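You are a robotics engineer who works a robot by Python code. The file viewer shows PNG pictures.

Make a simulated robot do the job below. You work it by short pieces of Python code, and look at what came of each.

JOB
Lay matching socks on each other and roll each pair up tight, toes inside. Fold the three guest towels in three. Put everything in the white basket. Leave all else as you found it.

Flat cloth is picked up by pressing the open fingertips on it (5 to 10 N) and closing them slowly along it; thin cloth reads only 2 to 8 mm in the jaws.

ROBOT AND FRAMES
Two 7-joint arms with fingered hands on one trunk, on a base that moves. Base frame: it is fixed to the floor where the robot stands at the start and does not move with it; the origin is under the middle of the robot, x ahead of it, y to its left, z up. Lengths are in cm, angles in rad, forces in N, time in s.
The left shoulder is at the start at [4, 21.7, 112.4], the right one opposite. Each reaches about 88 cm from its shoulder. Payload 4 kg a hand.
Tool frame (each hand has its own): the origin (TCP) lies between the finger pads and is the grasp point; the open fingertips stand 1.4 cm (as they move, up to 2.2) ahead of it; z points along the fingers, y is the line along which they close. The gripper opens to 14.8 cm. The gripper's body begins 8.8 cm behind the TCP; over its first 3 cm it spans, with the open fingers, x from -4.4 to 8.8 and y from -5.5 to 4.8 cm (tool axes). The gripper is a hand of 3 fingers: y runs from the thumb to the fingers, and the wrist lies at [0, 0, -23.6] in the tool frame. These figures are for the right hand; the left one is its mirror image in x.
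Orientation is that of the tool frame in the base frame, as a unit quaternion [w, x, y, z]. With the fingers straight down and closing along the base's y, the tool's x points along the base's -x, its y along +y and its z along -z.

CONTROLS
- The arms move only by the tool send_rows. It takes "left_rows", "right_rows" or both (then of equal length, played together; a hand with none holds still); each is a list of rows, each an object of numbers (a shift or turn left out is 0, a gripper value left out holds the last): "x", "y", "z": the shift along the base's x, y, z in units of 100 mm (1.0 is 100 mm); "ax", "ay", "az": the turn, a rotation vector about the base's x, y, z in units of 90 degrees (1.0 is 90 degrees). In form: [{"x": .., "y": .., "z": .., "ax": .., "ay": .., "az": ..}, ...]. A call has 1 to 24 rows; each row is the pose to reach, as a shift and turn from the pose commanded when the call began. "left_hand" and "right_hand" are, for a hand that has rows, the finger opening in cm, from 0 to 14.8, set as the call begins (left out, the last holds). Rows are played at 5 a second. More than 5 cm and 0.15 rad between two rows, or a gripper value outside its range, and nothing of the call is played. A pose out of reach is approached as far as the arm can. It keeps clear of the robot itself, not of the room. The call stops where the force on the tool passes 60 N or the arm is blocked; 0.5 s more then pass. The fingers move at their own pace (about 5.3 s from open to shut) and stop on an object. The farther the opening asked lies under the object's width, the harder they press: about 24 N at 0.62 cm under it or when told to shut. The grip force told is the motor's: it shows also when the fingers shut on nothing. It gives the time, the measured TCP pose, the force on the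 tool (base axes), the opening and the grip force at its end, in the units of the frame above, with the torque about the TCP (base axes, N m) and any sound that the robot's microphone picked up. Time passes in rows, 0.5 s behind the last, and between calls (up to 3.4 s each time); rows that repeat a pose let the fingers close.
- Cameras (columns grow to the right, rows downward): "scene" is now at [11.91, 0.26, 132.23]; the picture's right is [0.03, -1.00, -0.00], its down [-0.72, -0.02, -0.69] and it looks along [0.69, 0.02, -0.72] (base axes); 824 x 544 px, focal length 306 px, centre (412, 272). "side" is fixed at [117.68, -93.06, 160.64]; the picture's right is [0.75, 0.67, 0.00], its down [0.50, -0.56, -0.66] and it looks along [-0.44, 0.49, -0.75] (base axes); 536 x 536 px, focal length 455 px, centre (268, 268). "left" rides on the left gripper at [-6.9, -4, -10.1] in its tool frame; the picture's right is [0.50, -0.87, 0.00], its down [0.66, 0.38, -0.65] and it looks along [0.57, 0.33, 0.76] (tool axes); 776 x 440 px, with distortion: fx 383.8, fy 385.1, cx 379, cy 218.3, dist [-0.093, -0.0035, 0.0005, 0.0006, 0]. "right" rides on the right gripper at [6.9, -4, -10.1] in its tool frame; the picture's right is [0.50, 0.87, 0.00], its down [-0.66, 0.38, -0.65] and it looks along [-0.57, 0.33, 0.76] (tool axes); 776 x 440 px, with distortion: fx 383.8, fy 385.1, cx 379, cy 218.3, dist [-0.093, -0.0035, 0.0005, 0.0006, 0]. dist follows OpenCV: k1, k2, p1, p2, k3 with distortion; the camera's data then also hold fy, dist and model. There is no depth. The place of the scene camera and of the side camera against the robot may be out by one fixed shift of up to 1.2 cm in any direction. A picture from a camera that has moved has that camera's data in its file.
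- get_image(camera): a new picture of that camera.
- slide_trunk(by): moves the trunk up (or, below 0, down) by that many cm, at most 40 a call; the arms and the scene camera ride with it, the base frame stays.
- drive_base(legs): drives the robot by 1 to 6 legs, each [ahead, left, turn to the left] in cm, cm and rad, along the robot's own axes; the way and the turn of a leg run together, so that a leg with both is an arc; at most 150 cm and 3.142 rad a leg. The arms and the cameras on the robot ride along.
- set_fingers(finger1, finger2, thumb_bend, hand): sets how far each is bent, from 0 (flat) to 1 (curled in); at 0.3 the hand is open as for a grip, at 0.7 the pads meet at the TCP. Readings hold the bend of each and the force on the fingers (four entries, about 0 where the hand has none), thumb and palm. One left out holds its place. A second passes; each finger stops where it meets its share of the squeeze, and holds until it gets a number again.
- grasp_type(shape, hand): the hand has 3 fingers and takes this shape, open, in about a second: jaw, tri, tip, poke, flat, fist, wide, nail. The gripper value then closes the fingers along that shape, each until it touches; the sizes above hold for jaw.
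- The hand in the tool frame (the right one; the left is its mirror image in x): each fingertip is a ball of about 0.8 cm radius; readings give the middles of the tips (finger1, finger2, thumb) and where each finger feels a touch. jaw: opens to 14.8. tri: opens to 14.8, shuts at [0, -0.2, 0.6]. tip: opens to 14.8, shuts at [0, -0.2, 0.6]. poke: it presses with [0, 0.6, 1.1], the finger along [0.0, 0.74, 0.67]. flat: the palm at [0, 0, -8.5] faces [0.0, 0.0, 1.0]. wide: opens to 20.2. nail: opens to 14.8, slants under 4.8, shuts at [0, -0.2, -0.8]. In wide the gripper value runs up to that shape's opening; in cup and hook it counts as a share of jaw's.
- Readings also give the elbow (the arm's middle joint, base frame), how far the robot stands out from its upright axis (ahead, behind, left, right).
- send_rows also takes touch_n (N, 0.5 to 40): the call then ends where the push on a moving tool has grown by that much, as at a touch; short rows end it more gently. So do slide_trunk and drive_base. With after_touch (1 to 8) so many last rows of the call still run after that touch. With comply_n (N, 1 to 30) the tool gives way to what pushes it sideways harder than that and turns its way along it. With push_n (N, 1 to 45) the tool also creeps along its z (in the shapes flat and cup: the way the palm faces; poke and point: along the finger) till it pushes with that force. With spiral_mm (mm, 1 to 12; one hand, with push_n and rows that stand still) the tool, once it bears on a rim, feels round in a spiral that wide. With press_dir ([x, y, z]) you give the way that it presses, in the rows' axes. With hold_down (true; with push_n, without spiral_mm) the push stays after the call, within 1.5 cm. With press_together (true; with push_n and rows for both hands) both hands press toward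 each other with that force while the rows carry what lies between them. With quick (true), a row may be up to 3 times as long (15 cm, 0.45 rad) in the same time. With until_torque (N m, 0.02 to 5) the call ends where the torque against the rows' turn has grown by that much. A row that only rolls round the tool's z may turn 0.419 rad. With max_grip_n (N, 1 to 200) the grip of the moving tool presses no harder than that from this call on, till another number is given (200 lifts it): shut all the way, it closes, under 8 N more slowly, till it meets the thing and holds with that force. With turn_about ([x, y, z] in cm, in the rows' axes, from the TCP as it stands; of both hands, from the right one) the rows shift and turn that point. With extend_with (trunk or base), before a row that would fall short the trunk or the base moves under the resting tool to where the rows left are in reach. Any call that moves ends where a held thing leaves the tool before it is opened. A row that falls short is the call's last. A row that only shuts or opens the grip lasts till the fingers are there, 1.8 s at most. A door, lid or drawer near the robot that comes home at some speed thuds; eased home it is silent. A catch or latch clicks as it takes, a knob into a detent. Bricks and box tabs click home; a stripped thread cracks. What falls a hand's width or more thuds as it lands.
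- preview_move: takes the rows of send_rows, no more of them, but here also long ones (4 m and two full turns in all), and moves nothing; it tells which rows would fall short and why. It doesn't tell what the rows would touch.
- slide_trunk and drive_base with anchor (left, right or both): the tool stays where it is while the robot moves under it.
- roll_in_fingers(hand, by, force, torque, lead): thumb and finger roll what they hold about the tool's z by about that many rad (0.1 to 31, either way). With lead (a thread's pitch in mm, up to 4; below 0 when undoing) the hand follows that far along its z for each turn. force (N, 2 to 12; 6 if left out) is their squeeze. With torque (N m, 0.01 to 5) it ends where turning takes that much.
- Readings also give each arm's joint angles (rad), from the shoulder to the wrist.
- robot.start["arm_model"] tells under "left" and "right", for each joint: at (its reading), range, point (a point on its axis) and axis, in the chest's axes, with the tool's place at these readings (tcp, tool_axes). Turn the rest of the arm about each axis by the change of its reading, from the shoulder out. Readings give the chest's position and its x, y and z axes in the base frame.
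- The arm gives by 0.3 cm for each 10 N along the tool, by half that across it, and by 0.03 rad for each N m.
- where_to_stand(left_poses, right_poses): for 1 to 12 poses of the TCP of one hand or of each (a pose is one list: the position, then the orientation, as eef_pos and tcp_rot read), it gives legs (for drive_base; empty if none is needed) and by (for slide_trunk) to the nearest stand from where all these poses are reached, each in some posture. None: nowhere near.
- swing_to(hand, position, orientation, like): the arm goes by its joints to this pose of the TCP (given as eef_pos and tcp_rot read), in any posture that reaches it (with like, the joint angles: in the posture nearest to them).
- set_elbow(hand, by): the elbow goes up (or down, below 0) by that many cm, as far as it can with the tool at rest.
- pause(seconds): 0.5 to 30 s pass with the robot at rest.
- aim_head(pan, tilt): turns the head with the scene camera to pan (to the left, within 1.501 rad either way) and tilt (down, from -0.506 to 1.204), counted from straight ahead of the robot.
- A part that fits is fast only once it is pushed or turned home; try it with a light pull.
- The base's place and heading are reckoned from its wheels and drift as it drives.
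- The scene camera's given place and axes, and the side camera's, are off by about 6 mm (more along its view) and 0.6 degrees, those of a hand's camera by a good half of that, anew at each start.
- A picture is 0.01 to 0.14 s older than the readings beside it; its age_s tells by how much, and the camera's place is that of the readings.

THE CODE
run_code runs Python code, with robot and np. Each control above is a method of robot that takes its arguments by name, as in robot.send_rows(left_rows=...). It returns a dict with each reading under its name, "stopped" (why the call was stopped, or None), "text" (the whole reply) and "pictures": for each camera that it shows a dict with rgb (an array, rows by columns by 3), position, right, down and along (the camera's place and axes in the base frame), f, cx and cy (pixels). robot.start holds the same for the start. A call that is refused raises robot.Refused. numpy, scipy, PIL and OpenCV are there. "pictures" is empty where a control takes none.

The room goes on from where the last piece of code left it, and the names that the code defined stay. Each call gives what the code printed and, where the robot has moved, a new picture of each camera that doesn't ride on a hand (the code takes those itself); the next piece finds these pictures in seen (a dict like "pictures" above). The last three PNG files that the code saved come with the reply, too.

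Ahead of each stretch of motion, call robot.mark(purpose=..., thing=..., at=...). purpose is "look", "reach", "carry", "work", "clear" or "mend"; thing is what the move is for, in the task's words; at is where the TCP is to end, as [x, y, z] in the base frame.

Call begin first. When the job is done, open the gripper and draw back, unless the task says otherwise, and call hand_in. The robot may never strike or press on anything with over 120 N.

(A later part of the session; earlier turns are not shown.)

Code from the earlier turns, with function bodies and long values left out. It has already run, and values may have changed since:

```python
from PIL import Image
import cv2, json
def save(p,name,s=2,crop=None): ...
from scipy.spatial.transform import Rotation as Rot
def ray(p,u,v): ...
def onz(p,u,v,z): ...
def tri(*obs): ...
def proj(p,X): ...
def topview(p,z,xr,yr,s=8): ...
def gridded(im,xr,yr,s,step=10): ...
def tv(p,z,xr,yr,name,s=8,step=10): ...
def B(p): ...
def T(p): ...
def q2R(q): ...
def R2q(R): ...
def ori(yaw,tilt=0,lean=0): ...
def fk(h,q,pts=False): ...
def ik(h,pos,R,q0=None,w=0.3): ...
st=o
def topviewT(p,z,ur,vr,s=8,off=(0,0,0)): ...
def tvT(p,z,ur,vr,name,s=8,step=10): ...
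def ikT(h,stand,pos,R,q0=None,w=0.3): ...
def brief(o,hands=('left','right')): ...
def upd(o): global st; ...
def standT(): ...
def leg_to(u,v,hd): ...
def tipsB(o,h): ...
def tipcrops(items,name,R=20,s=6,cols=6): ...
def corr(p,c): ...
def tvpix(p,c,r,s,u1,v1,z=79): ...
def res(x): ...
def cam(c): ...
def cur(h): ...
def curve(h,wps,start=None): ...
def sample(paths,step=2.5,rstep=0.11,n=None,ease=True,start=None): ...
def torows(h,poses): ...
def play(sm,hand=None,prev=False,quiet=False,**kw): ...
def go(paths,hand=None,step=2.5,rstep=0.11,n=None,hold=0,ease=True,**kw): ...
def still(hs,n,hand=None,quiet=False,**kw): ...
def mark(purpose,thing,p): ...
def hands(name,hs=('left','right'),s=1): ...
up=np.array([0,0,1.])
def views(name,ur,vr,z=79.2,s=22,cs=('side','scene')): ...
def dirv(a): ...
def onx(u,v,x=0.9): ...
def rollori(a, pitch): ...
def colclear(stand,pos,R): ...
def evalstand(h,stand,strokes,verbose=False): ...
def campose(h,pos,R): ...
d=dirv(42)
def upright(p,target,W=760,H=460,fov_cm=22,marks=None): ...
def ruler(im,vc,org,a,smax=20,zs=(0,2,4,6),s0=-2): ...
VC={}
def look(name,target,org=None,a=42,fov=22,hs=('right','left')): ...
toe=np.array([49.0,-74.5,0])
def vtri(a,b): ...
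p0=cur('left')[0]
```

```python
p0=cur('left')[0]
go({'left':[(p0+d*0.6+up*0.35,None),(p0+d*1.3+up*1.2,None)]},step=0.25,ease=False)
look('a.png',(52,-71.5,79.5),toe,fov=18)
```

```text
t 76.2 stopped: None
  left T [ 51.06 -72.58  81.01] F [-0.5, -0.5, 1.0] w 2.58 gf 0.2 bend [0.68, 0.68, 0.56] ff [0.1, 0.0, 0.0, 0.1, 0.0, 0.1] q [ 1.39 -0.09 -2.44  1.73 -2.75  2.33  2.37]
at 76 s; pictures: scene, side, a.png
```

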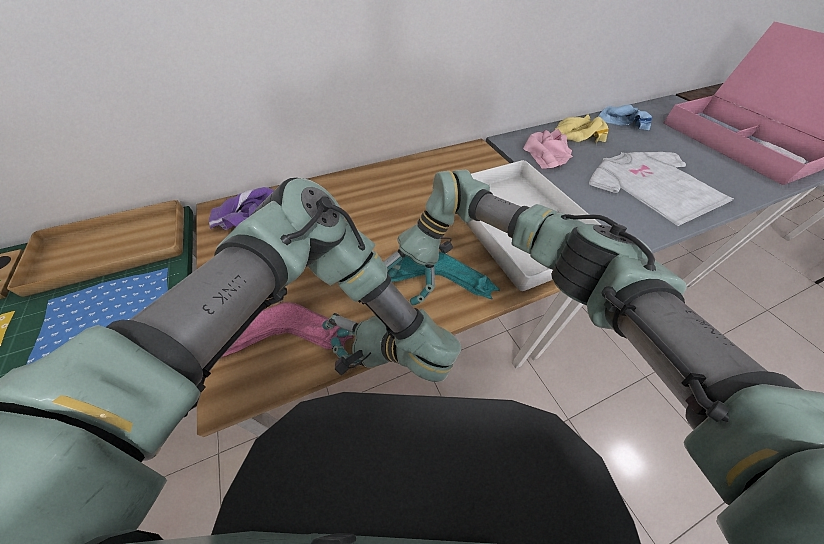

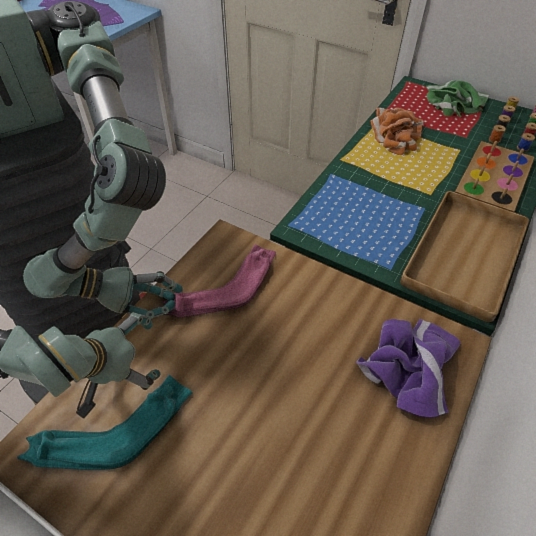

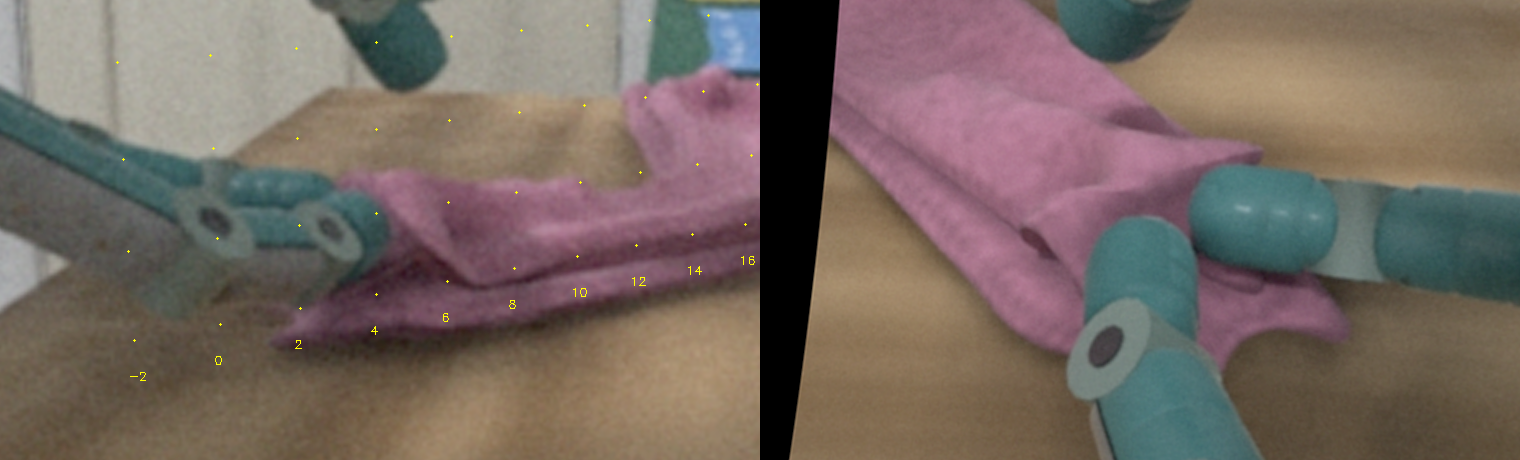

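```python
def sp(s_,z,org=None,a=42): 
    org=toe if org is None else org
    return np.array([org[0],org[1],z])+dirv(a)*s_
mark('work','pink socks',sp(8.2,80.3))
go({'left':[(sp(3.6,82.4),None),(sp(6.5,82.8),None),(sp(8.2,81.6),None)]},step=1.0)
go({'left':[(sp(8.2,79.8),None)]},step=0.3,ease=False,touch_n=4)
look('a.png',(54,-70,79.5),toe,fov=22)
p0=cur('left')[0]
go({'left':[(p0+[-1.8,0,0],None)]},step=0.35,ease=False,hold=1,push_n=4,press_dir=[0,0,-1],hold_down=True)
look('b.png',(54,-70,79.5),toe,fov=22)
```

```text
t 78.4 stopped: None
  left T [ 55.09 -68.99  81.61] F [-0.7, -0.8, 1.7] w 2.58 gf 0.0 bend [0.68, 0.68, 0.56] ff [0.0, 0.0, 0.0, 0.0, 0.0, 0.0] q [ 1.45  0.01 -2.5   1.79 -2.73  2.21  2.42]
t 80.5 stopped: stopped in row 7 (left hand): the force on the tool changed by as much as was asked; the commanded pose now lies on the row's line, as far along as the tool got
  left T [ 55.08 -69.07  80.3 ] F [-0.6, -0.4, 3.8] w 2.41 gf 0.1 bend [0.69, 0.69, 0.56] ff [0.0, 0.0, 0.0, 0.1, 0.0, 0.1] q [ 1.42  0.01 -2.5   1.75 -2.74  2.2   2.42]
t 82.1 stopped: None
  left T [ 53.34 -69.04  80.29] F [0.7, 0.2, 4.2] w 2.41 gf 0.0 bend [0.69, 0.69, 0.56] ff [0.0, 0.0, 0.1, 0.1, 0.0, 0.0] q [ 1.41 -0.01 -2.5   1.78 -2.74  2.23  2.45]
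at 82 s; pictures: scene, side, a.png, b.png
```

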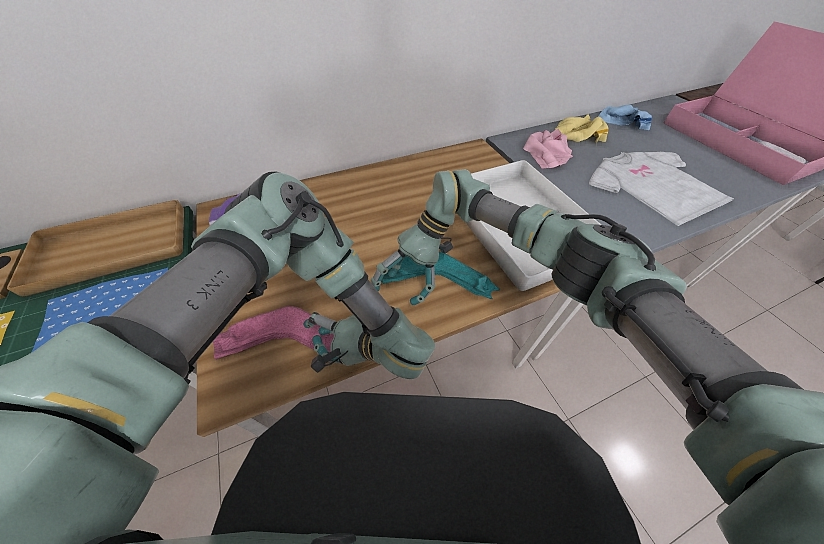

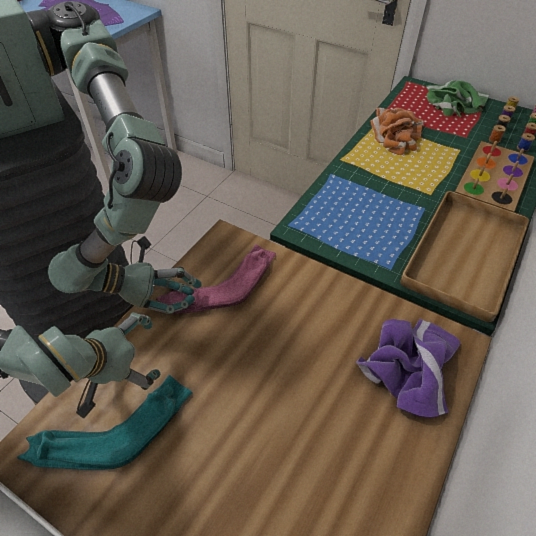

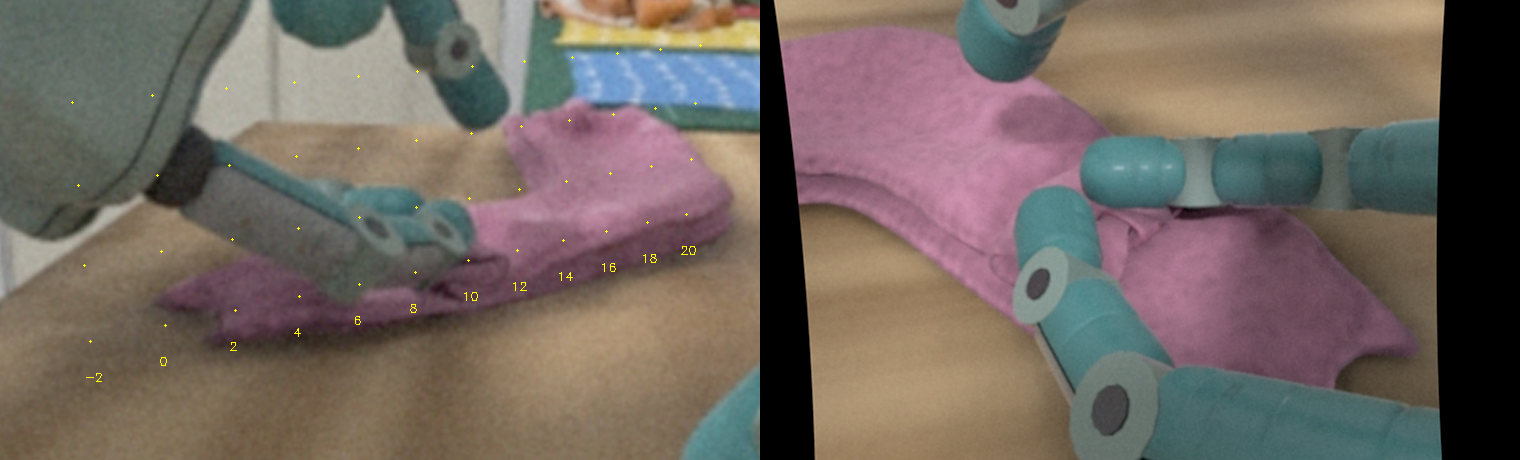

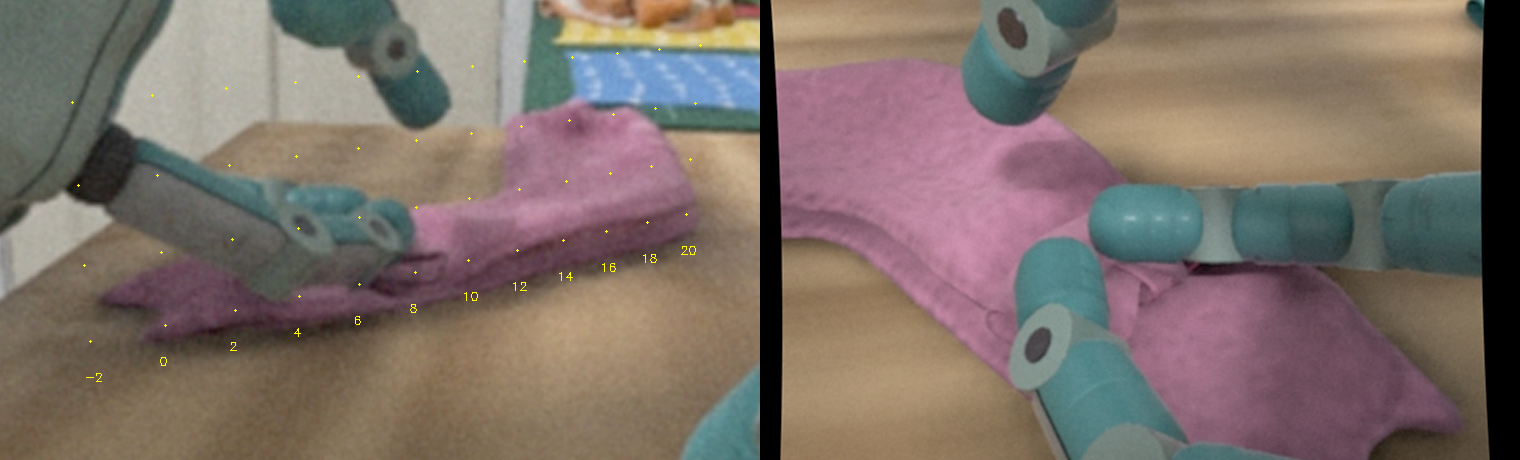

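```python
def avgcam(c,n=4):
    ps=[cam(c) for _ in range(n)];p=dict(ps[0]);p['rgb']=np.mean([q['rgb'] for q in ps],0).astype(np.uint8);return p
def zoom(name,target,fov=10,hs=('right','left')):
    ims=[]
    for h in hs:
        im,vc=upright(avgcam(h),target,W=780,H=600,fov_cm=fov);VC[h]=vc;ims.append(im)
    Image.fromarray(np.hstack(ims)).save(name)
zoom('a.png',(52.5,-70.5,79),11)
```

```text
at 82 s; pictures: a.png
```

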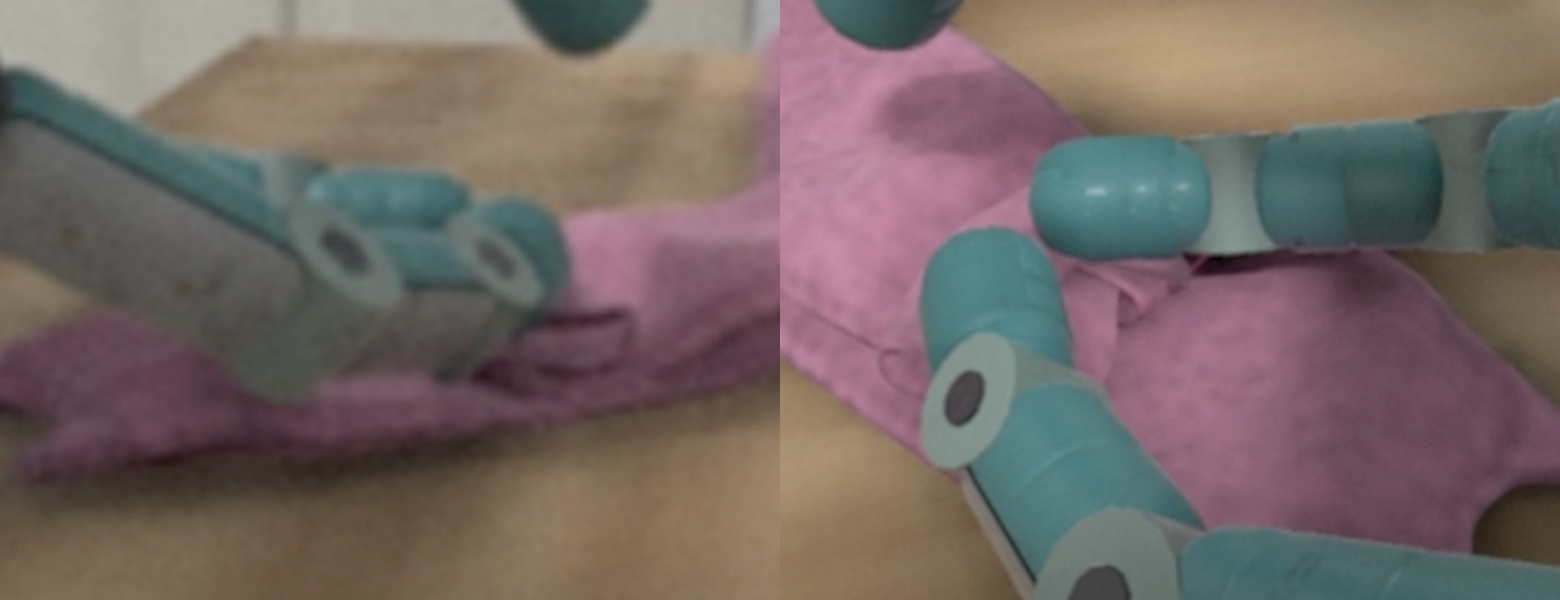

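```python
p0=cur('left')[0];print(p0)
mark('mend','pink socks',p0-d*2.5+up*0.4)
go({'left':[(p0+up*0.42-d*0.1,None),(p0+up*0.42-d*2.5,None)]},step=0.3,ease=False,hold=1)
zoom('a.png',(51,-71.5,79),14)
```

```text
[ 53.33686103 -69.03905963  80.29      ]
t 84.7 stopped: None
  left T [ 51.45 -70.68  80.72] F [0.3, 0.9, 2.1] w 2.52 gf 0.0 bend [0.68, 0.69, 0.56] ff [0.0, 0.1, 0.0, 0.0, 0.1, 0.0] q [ 1.41 -0.07 -2.48  1.78 -2.71  2.26  2.45]
at 85 s; pictures: scene, side, a.png
```

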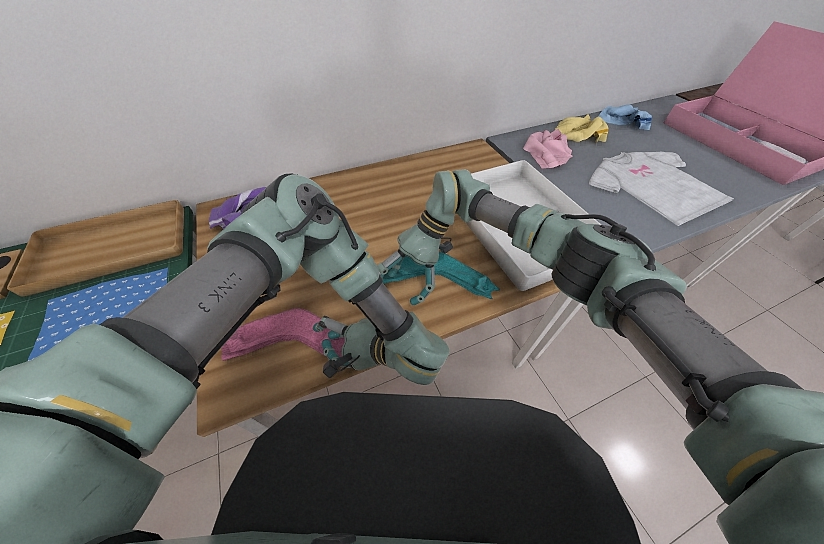

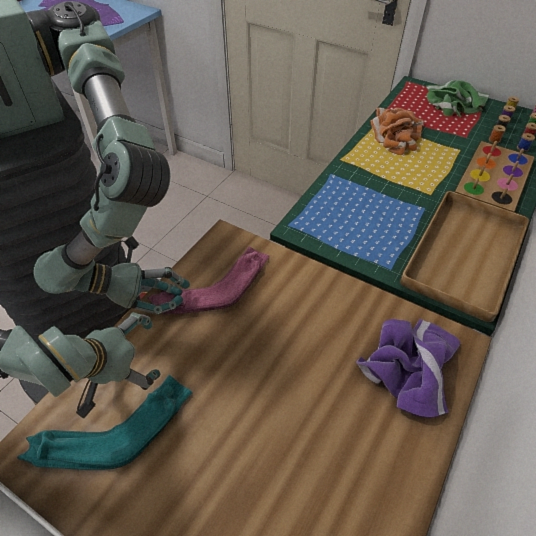

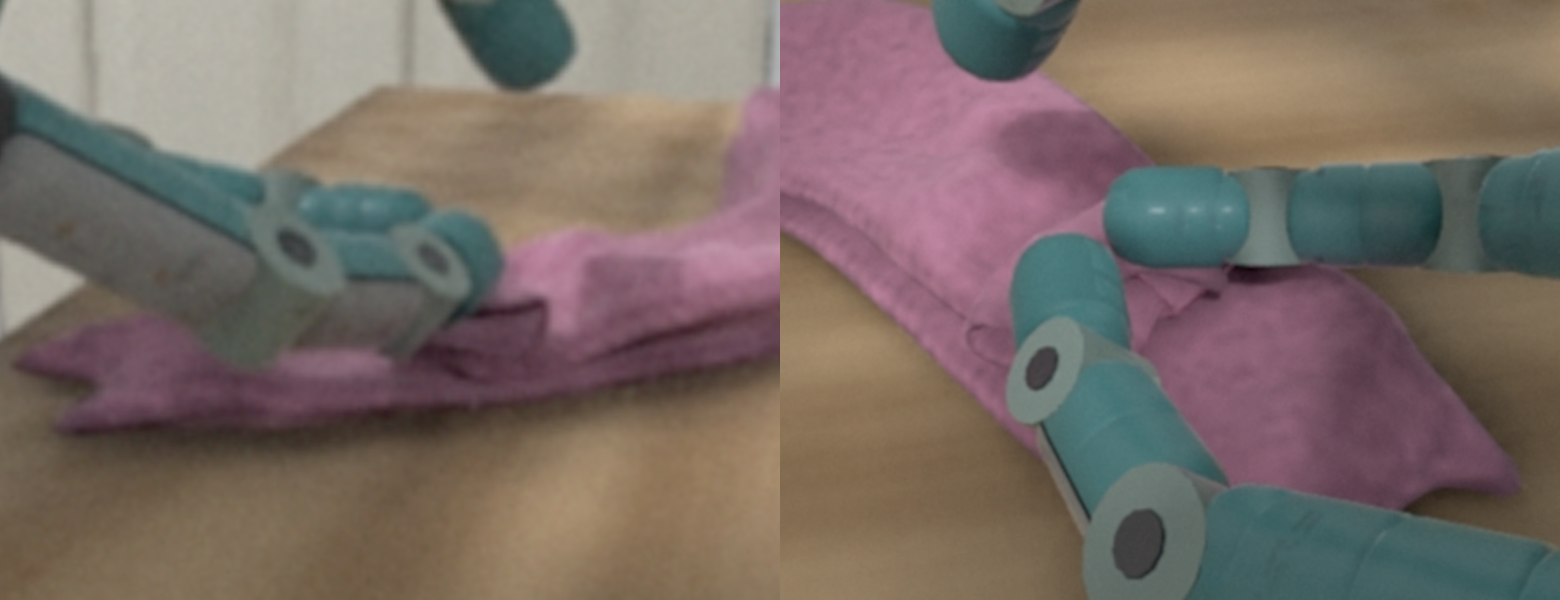

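```python
p0=cur('left')[0]
mark('mend','pink socks',p0-d*2.2+up*0.55)
go({'left':[(p0+up*0.55-d*0.1,None),(p0+up*0.55-d*2.2,None)]},step=0.3,ease=False,hold=1)
zoom('a.png',(49.5,-73,79),14)
```

```text
t 86.8 stopped: None
  left T [ 49.82 -72.13  81.17] F [0.0, 0.3, 1.2] w 2.55 gf 0.1 bend [0.68, 0.68, 0.56] ff [0.1, 0.0, 0.0, 0.1, 0.0, 0.0] q [ 1.4  -0.12 -2.46  1.77 -2.69  2.3   2.45]
at 87 s; pictures: scene, side, a.png
```

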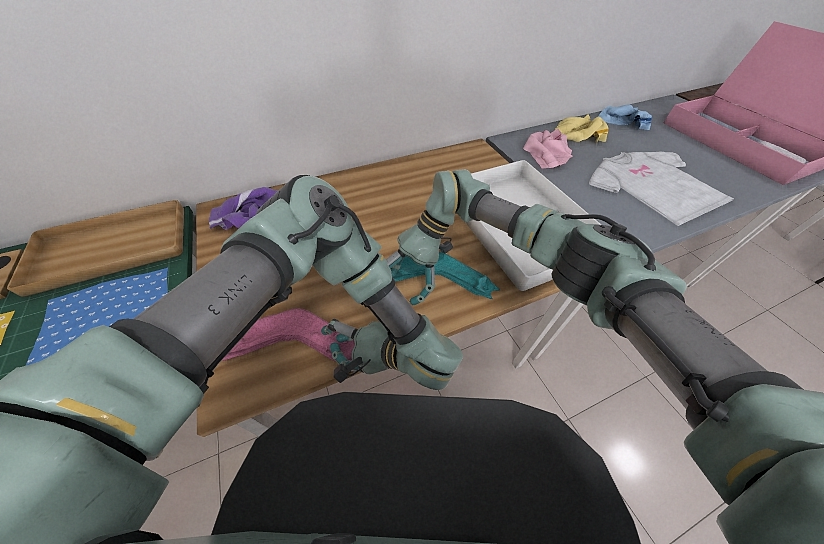

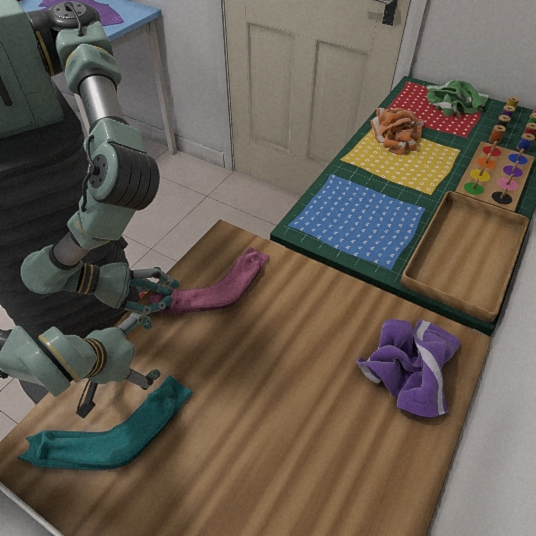

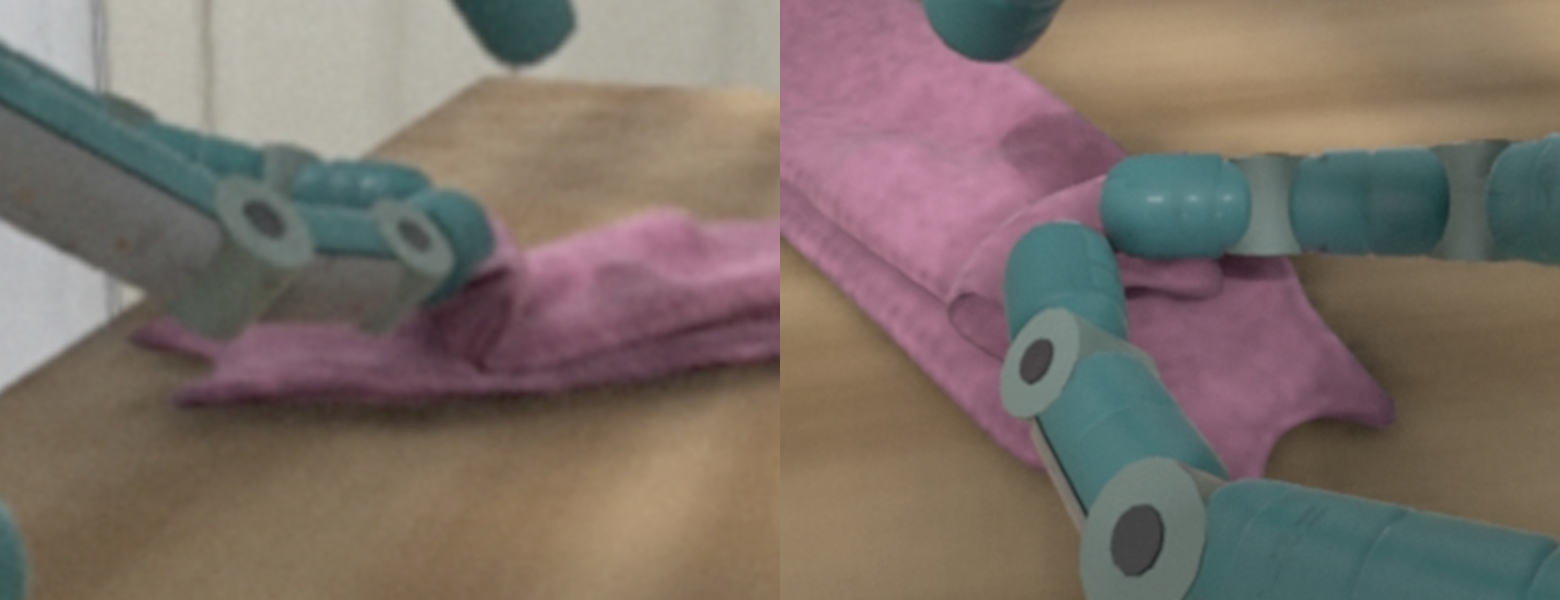

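```python
p0=cur('left')[0]
mark('mend','pink socks',p0-d*3.2-up*0.5)
go({'left':[(p0-d*1.2-up*0.05,None),(p0-d*3.2-up*0.55,None)]},step=0.3,ease=False,hold=1)
zoom('a.png',(48.5,-74,79),14)
```

```text
t 89.5 stopped: None
  left T [ 47.42 -74.3   80.64] F [-0.5, 0.5, 1.7] w 2.55 gf 0.1 bend [0.68, 0.68, 0.56] ff [0.1, 0.0, 0.0, 0.1, 0.1, 0.1] q [ 1.38 -0.19 -2.45  1.71 -2.66  2.32  2.44]
at 89 s; pictures: scene, side, a.png
```

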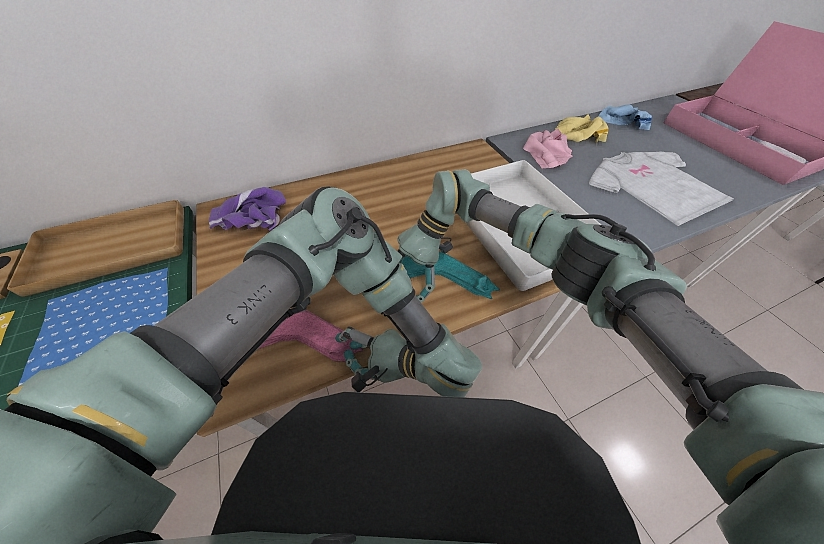

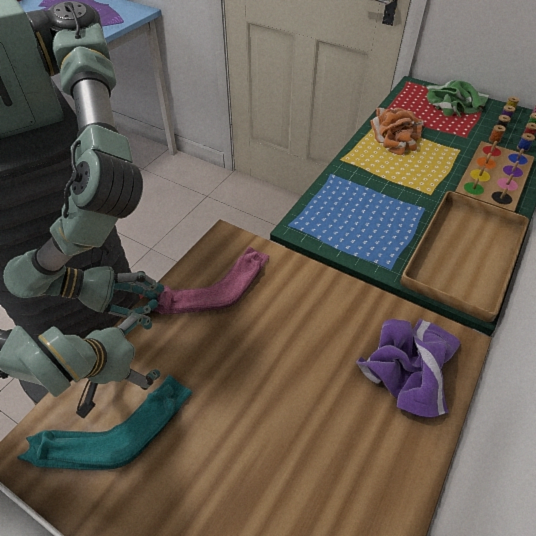

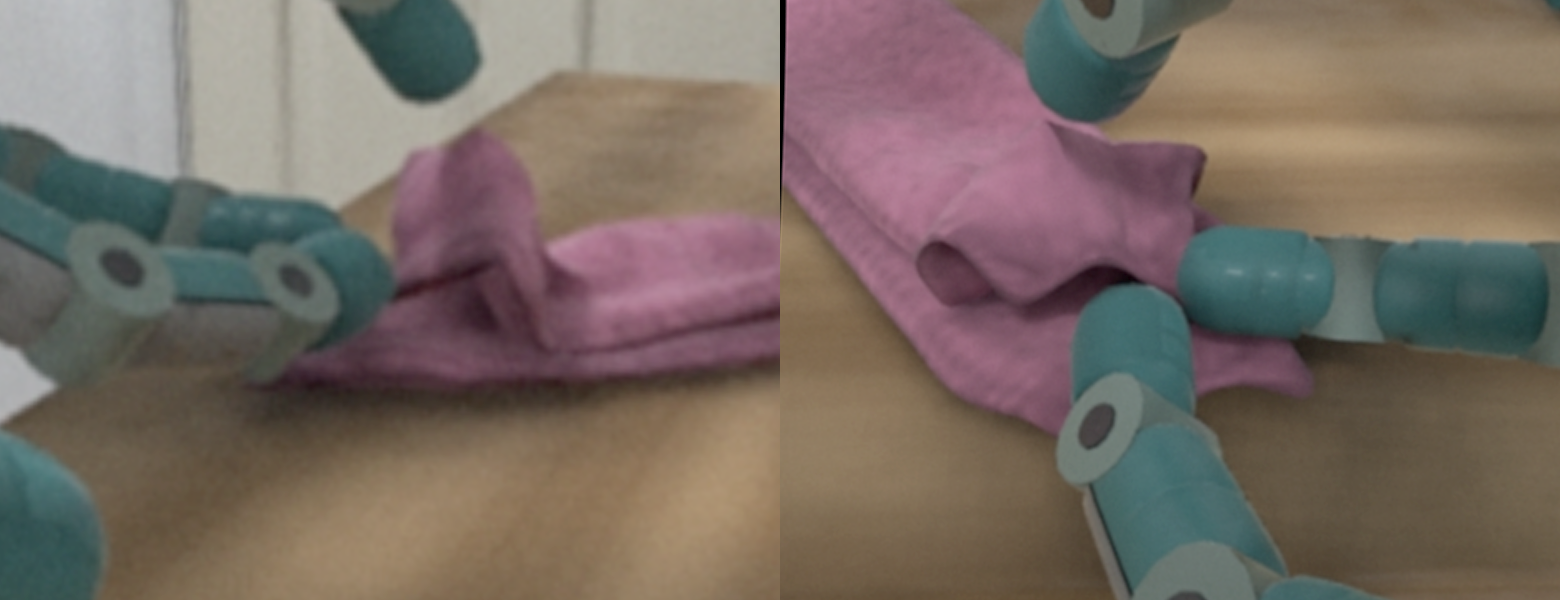

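```python
def vtri(a,b,W=780):
    X,e=tri((VC['right'],*a),(VC['left'],b[0]-W,b[1]));return T(X).round(2),e
print('horn R',vtri((243,388),(1312,385)),'hump R',vtri((490,265),(1203,150)),'hump base R',vtri((548,345),(1165,215)))
print(T(tipsB(st,'left')).round(2))
L=cam('left')
a=tvT(L,78.1,(36,58),(-84,-62),None,36,2)
for X in T(tipsB(st,'left')): cv2.circle(a,(int((-62-X[1])*36),int((58-X[0])*36)),29,(255,0,0),2)
b=tvT(cam('side'),78.5,(36,69),(-80,-44),None,24,5)
Image.fromarray(np.hstack([a,b])).save('c.png')
```

```text
horn R (array([ 46.96, -76.54,  78.14]), [0.2, 0.2]) hump R (array([ 50.78, -74.79,  80.35]), [0.28, 0.28]) hump base R (array([ 51.47, -73.99,  78.55]), [0.05, 0.05])
[[ 47.03 -73.36  79.97]
 [ 48.21 -74.94  79.75]
 [ 49.01 -72.78  83.26]]
at 89 s; pictures: c.png
```

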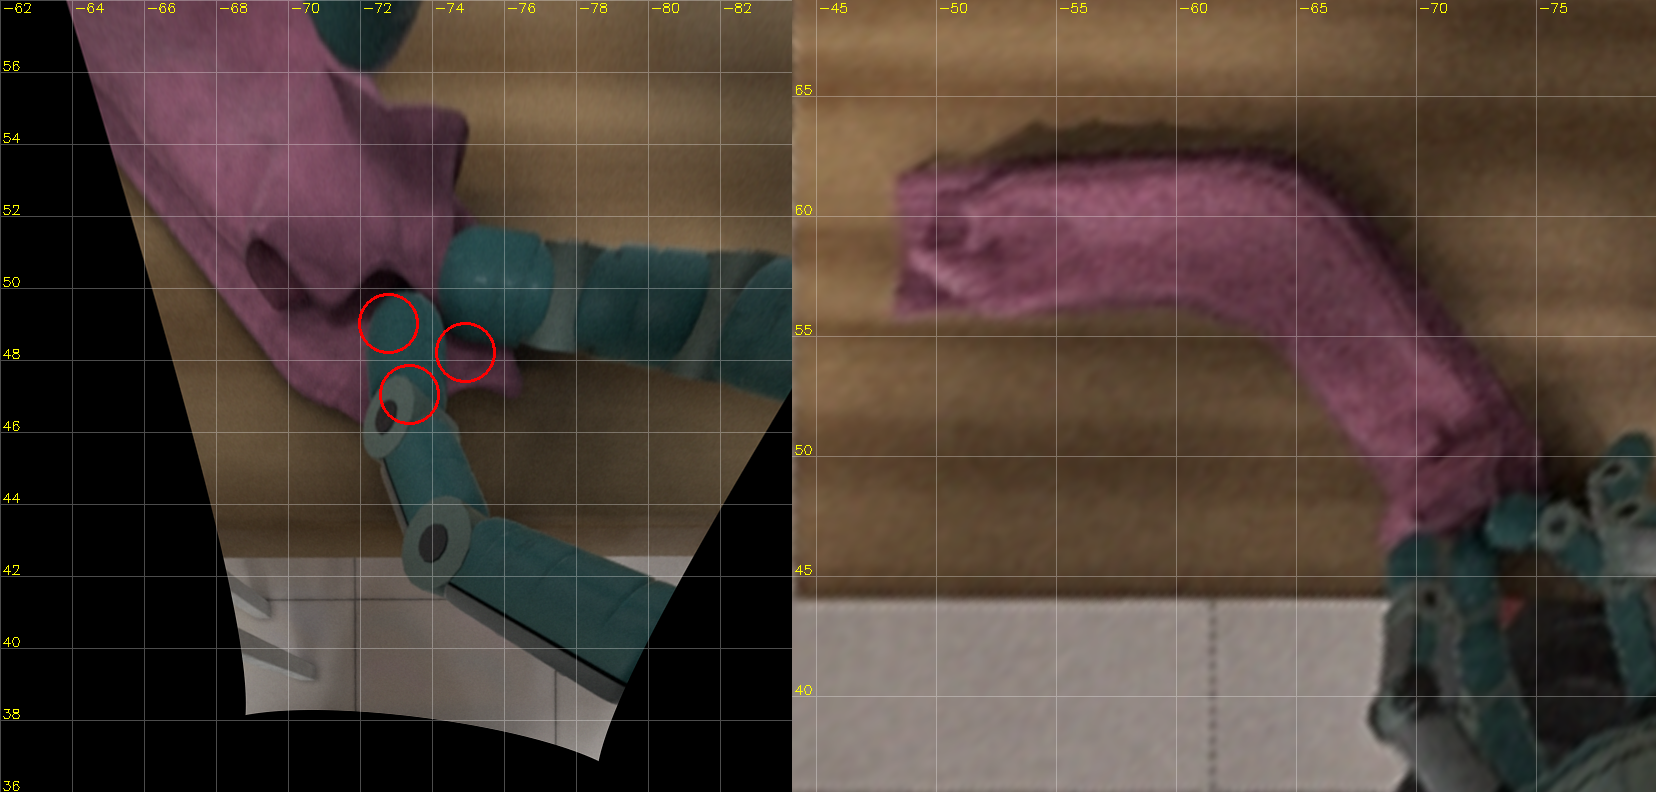

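```python
d=dirv(40);p0=cur('left')[0]
mark('work','pink socks',p0+d*2+[-5,0,-0.6])
go({'left':[(p0+d*0.3-up*0.35,None),(p0+d*2.0-up*0.4,None),(p0+d*2.0-up*0.62,None)]},step=0.4,ease=False)
still(('left',),4,push_n=4,press_dir=[0,0,-1],hold_down=True)
zoom('a.png',(48.5,-74,79),14)
```

```text
t 91.0 stopped: None
  left T [ 48.93 -73.    80.05] F [-0.6, -0.3, 2.0] w 2.55 gf 0.1 bend [0.68, 0.68, 0.56] ff [0.0, 0.0, 0.0, 0.0, 0.0, 0.1] q [ 1.37 -0.15 -2.47  1.72 -2.68  2.29  2.45]
t 92.0 stopped: None
  left T [ 48.91 -73.05  79.93] F [-0.7, 0.0, 2.1] w 2.55 gf 0.1 bend [0.68, 0.68, 0.56] ff [0.1, 0.0, 0.0, 0.0, 0.1, 0.0] q [ 1.37 -0.15 -2.47  1.71 -2.68  2.29  2.45]
at 92 s; pictures: scene, side, a.png
```

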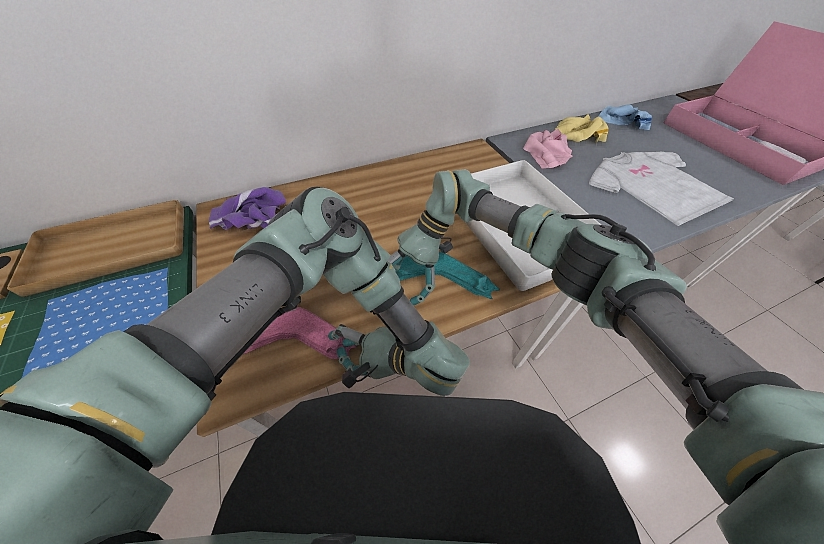

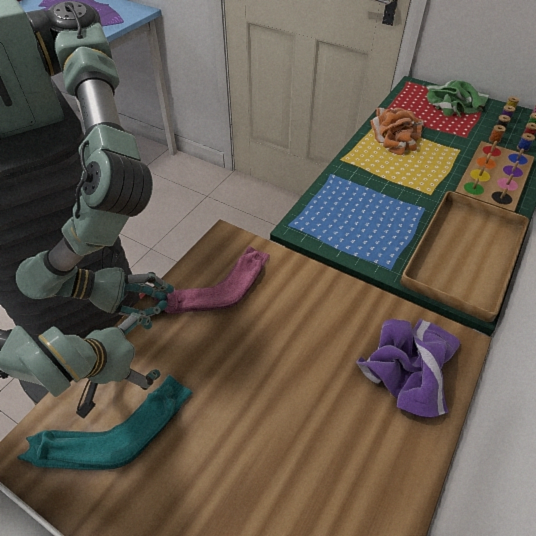

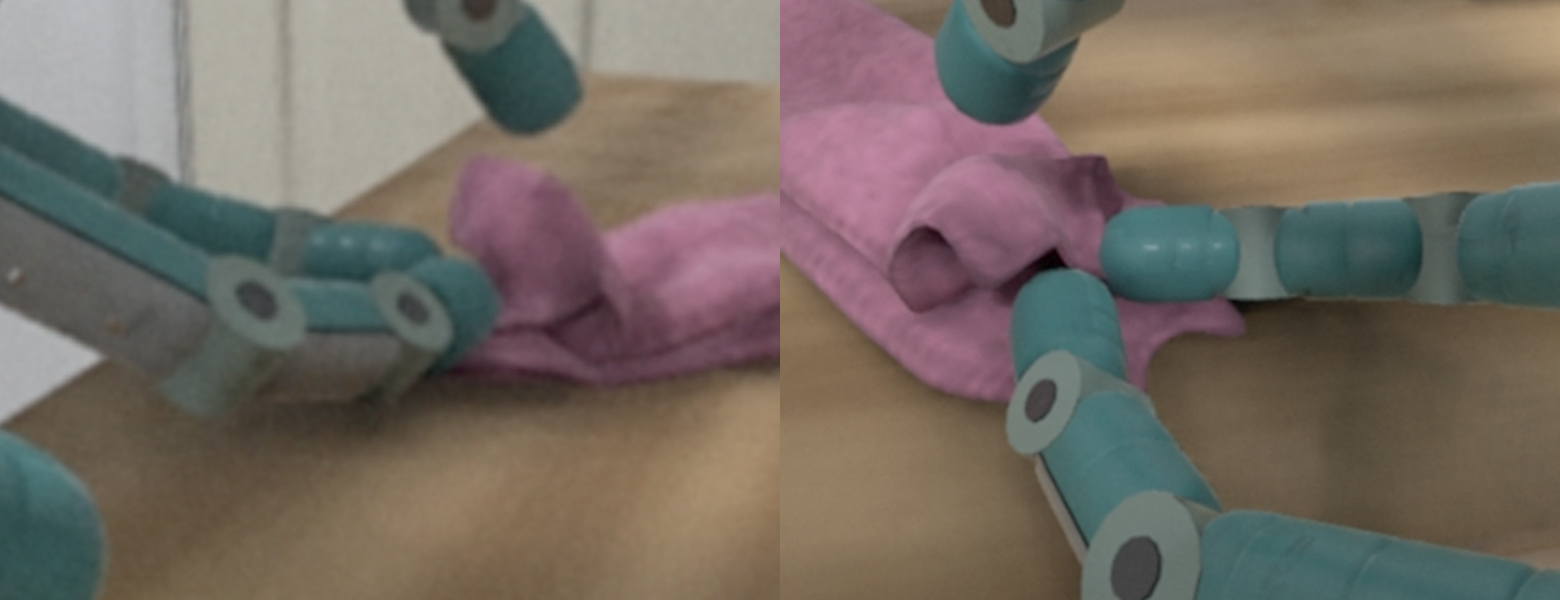

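```python
u_,v_,hd_,_=standT();print(T(tipsB(st,'left')).round(2))
dd=Rot.from_euler('z',-hd_,degrees=True).apply([-5.2,0,0])
upd(robot.drive_base(legs=[[float(dd[0]),float(dd[1]),0.0]]));brief(st);print(standT());print(T(tipsB(st,'left')).round(2))
zoom('a.png',(44,-73,79),14)
L=cam('left')
a=tvT(L,78.1,(34,56),(-84,-62),None,36,2)
for X in T(tipsB(st,'left')): cv2.circle(a,(int((-62-X[1])*36),int((56-X[0])*36)),29,(255,0,0),2)
b=tvT(cam('side'),78.5,(36,69),(-80,-44),None,24,5)
Image.fromarray(np.hstack([a,b])).save('c.png')
```

```text
[[ 48.52 -72.11  79.26]
 [ 49.79 -73.54  79.14]
 [ 50.5  -71.53  82.55]]
t 93.9 stopped: None
  left T [ 43.85 -72.95  79.89] F [-0.7, -0.2, 1.7] w 2.55 gf 0.1 bend [0.68, 0.68, 0.56] ff [0.0, 0.1, 0.0, 0.1, 0.0, 0.1] q [ 1.37 -0.15 -2.47  1.71 -2.68  2.29  2.45]
  right T [ 50.93 -87.5   84.42] F [1.2, 0.5, -1.2] w 8.98 gf 0.0 bend [0.46, 0.46, 0.46] ff [0.0, 0.1, 0.0, 0.0, 0.0, 0.1] q [ 1.2   0.1  -1.42  0.9  -1.8   1.62  0.1 ]
(np.float64(1.41), np.float64(-70.43), np.float64(-26.59), 121.96)
[[ 43.46 -72.01  79.23]
 [ 44.67 -73.58  79.06]
 [ 45.45 -71.43  82.51]]
at 94 s; pictures: scene, side, a.png, c.png
```

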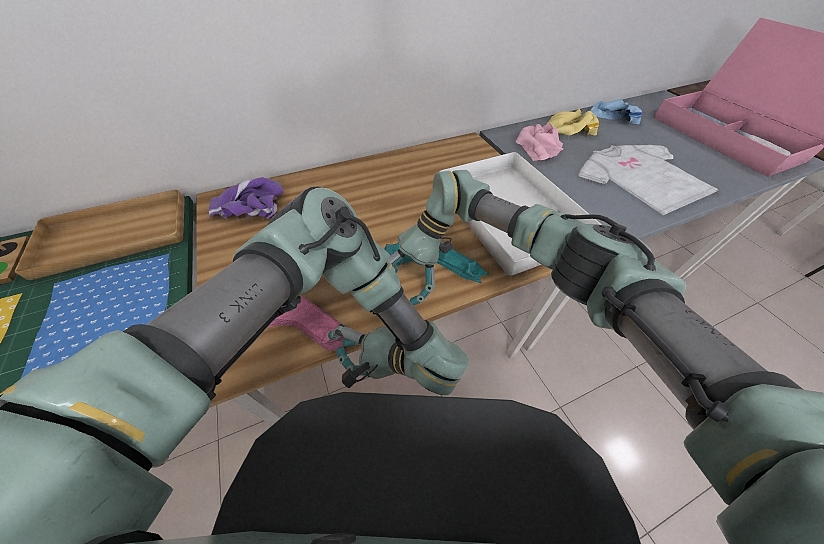

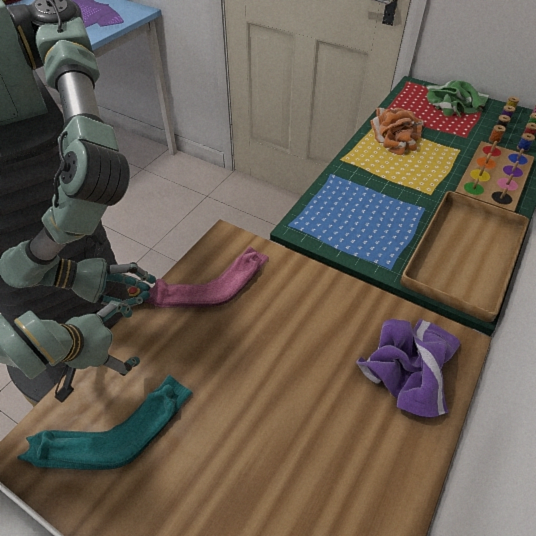

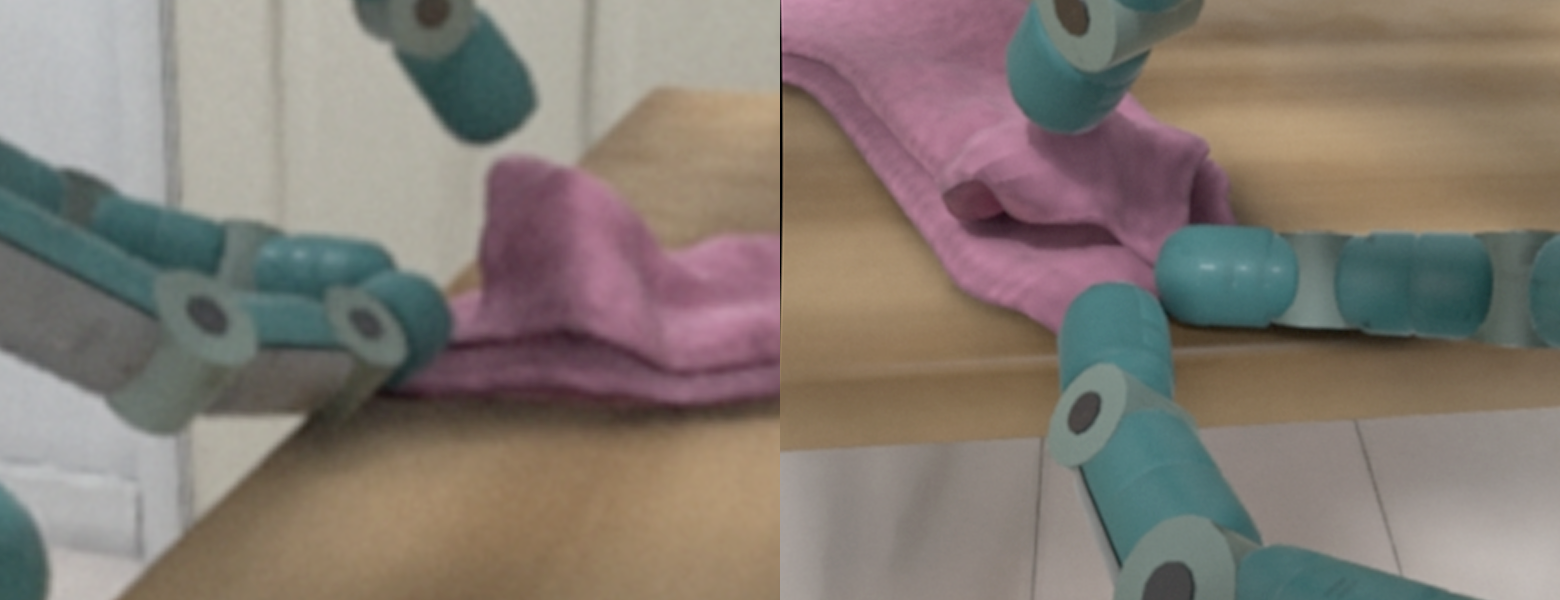

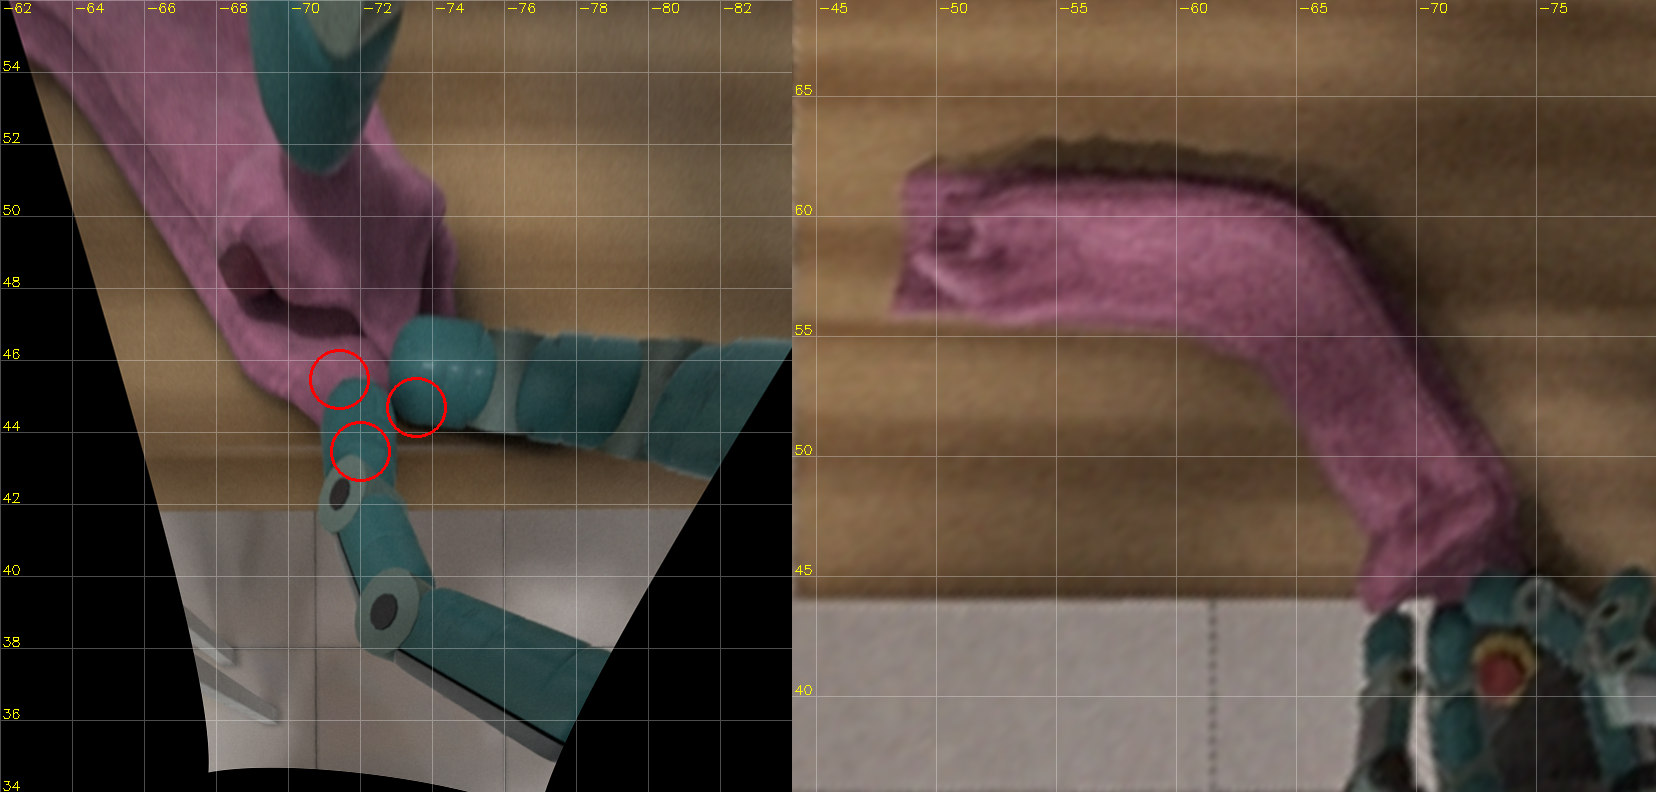

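```python
toe=np.array([44.3,-72.9,0]);A=30;d=dirv(A);p0=cur('left')[0]
mark('work','pink socks',sp(8.4,80.2,a=A)+[-3.6,0,0])
go({'left':[(p0-d*0.6+up*1.2,None),(p0+d*0.5+up*3.6,rollori(38,-52)),(sp(5,84,a=A),rollori(32,-42)),(sp(8.4,82.6,a=A),rollori(30,-38)),(sp(8.4,81.4,a=A),None)]},step=1.4,quiet=True)
go({'left':[(sp(8.4,79.6,a=A),None)]},step=0.25,ease=False,touch_n=4)
p0=cur('left')[0]
go({'left':[(p0+[-3.6,0,-0.1],None)]},step=0.6,hold=1)
zoom('a.png',(44,-73,79),16)
L=cam('left')
a=tvT(L,78.1,(34,56),(-84,-62),None,36,2)
for X in T(tipsB(st,'left')): cv2.circle(a,(int((-62-X[1])*36),int((56-X[0])*36)),29,(255,0,0),2)
b=tvT(cam('side'),78.5,(36,69),(-80,-44),None,24,5)
Image.fromarray(np.hstack([a,b])).save('c.png')
```

```text
t 99.5 stopped: stopped in row 8 (left hand): the force on the tool changed by as much as was asked; the commanded pose now lies on the row's line, as far along as the tool got
  left T [ 51.46 -68.73  79.86] F [-0.3, -0.3, 4.2] w 2.38 gf 0.0 bend [0.69, 0.69, 0.56] ff [0.0, 0.0, 0.1, 0.0, 0.0, 0.0] q [ 1.5   0.34 -2.36  2.   -2.84  1.86  2.33]
t 101.5 stopped: None
  left T [ 47.95 -68.66  79.82] F [1.1, 0.2, 4.4] w 2.35 gf 0.1 bend [0.7, 0.69, 0.56] ff [0.0, 0.0, 0.0, 0.0, 0.0, 0.0] q [ 1.48  0.29 -2.37  2.08 -2.87  1.95  2.4 ]
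at 102 s; pictures: scene, side, a.png, c.png
```

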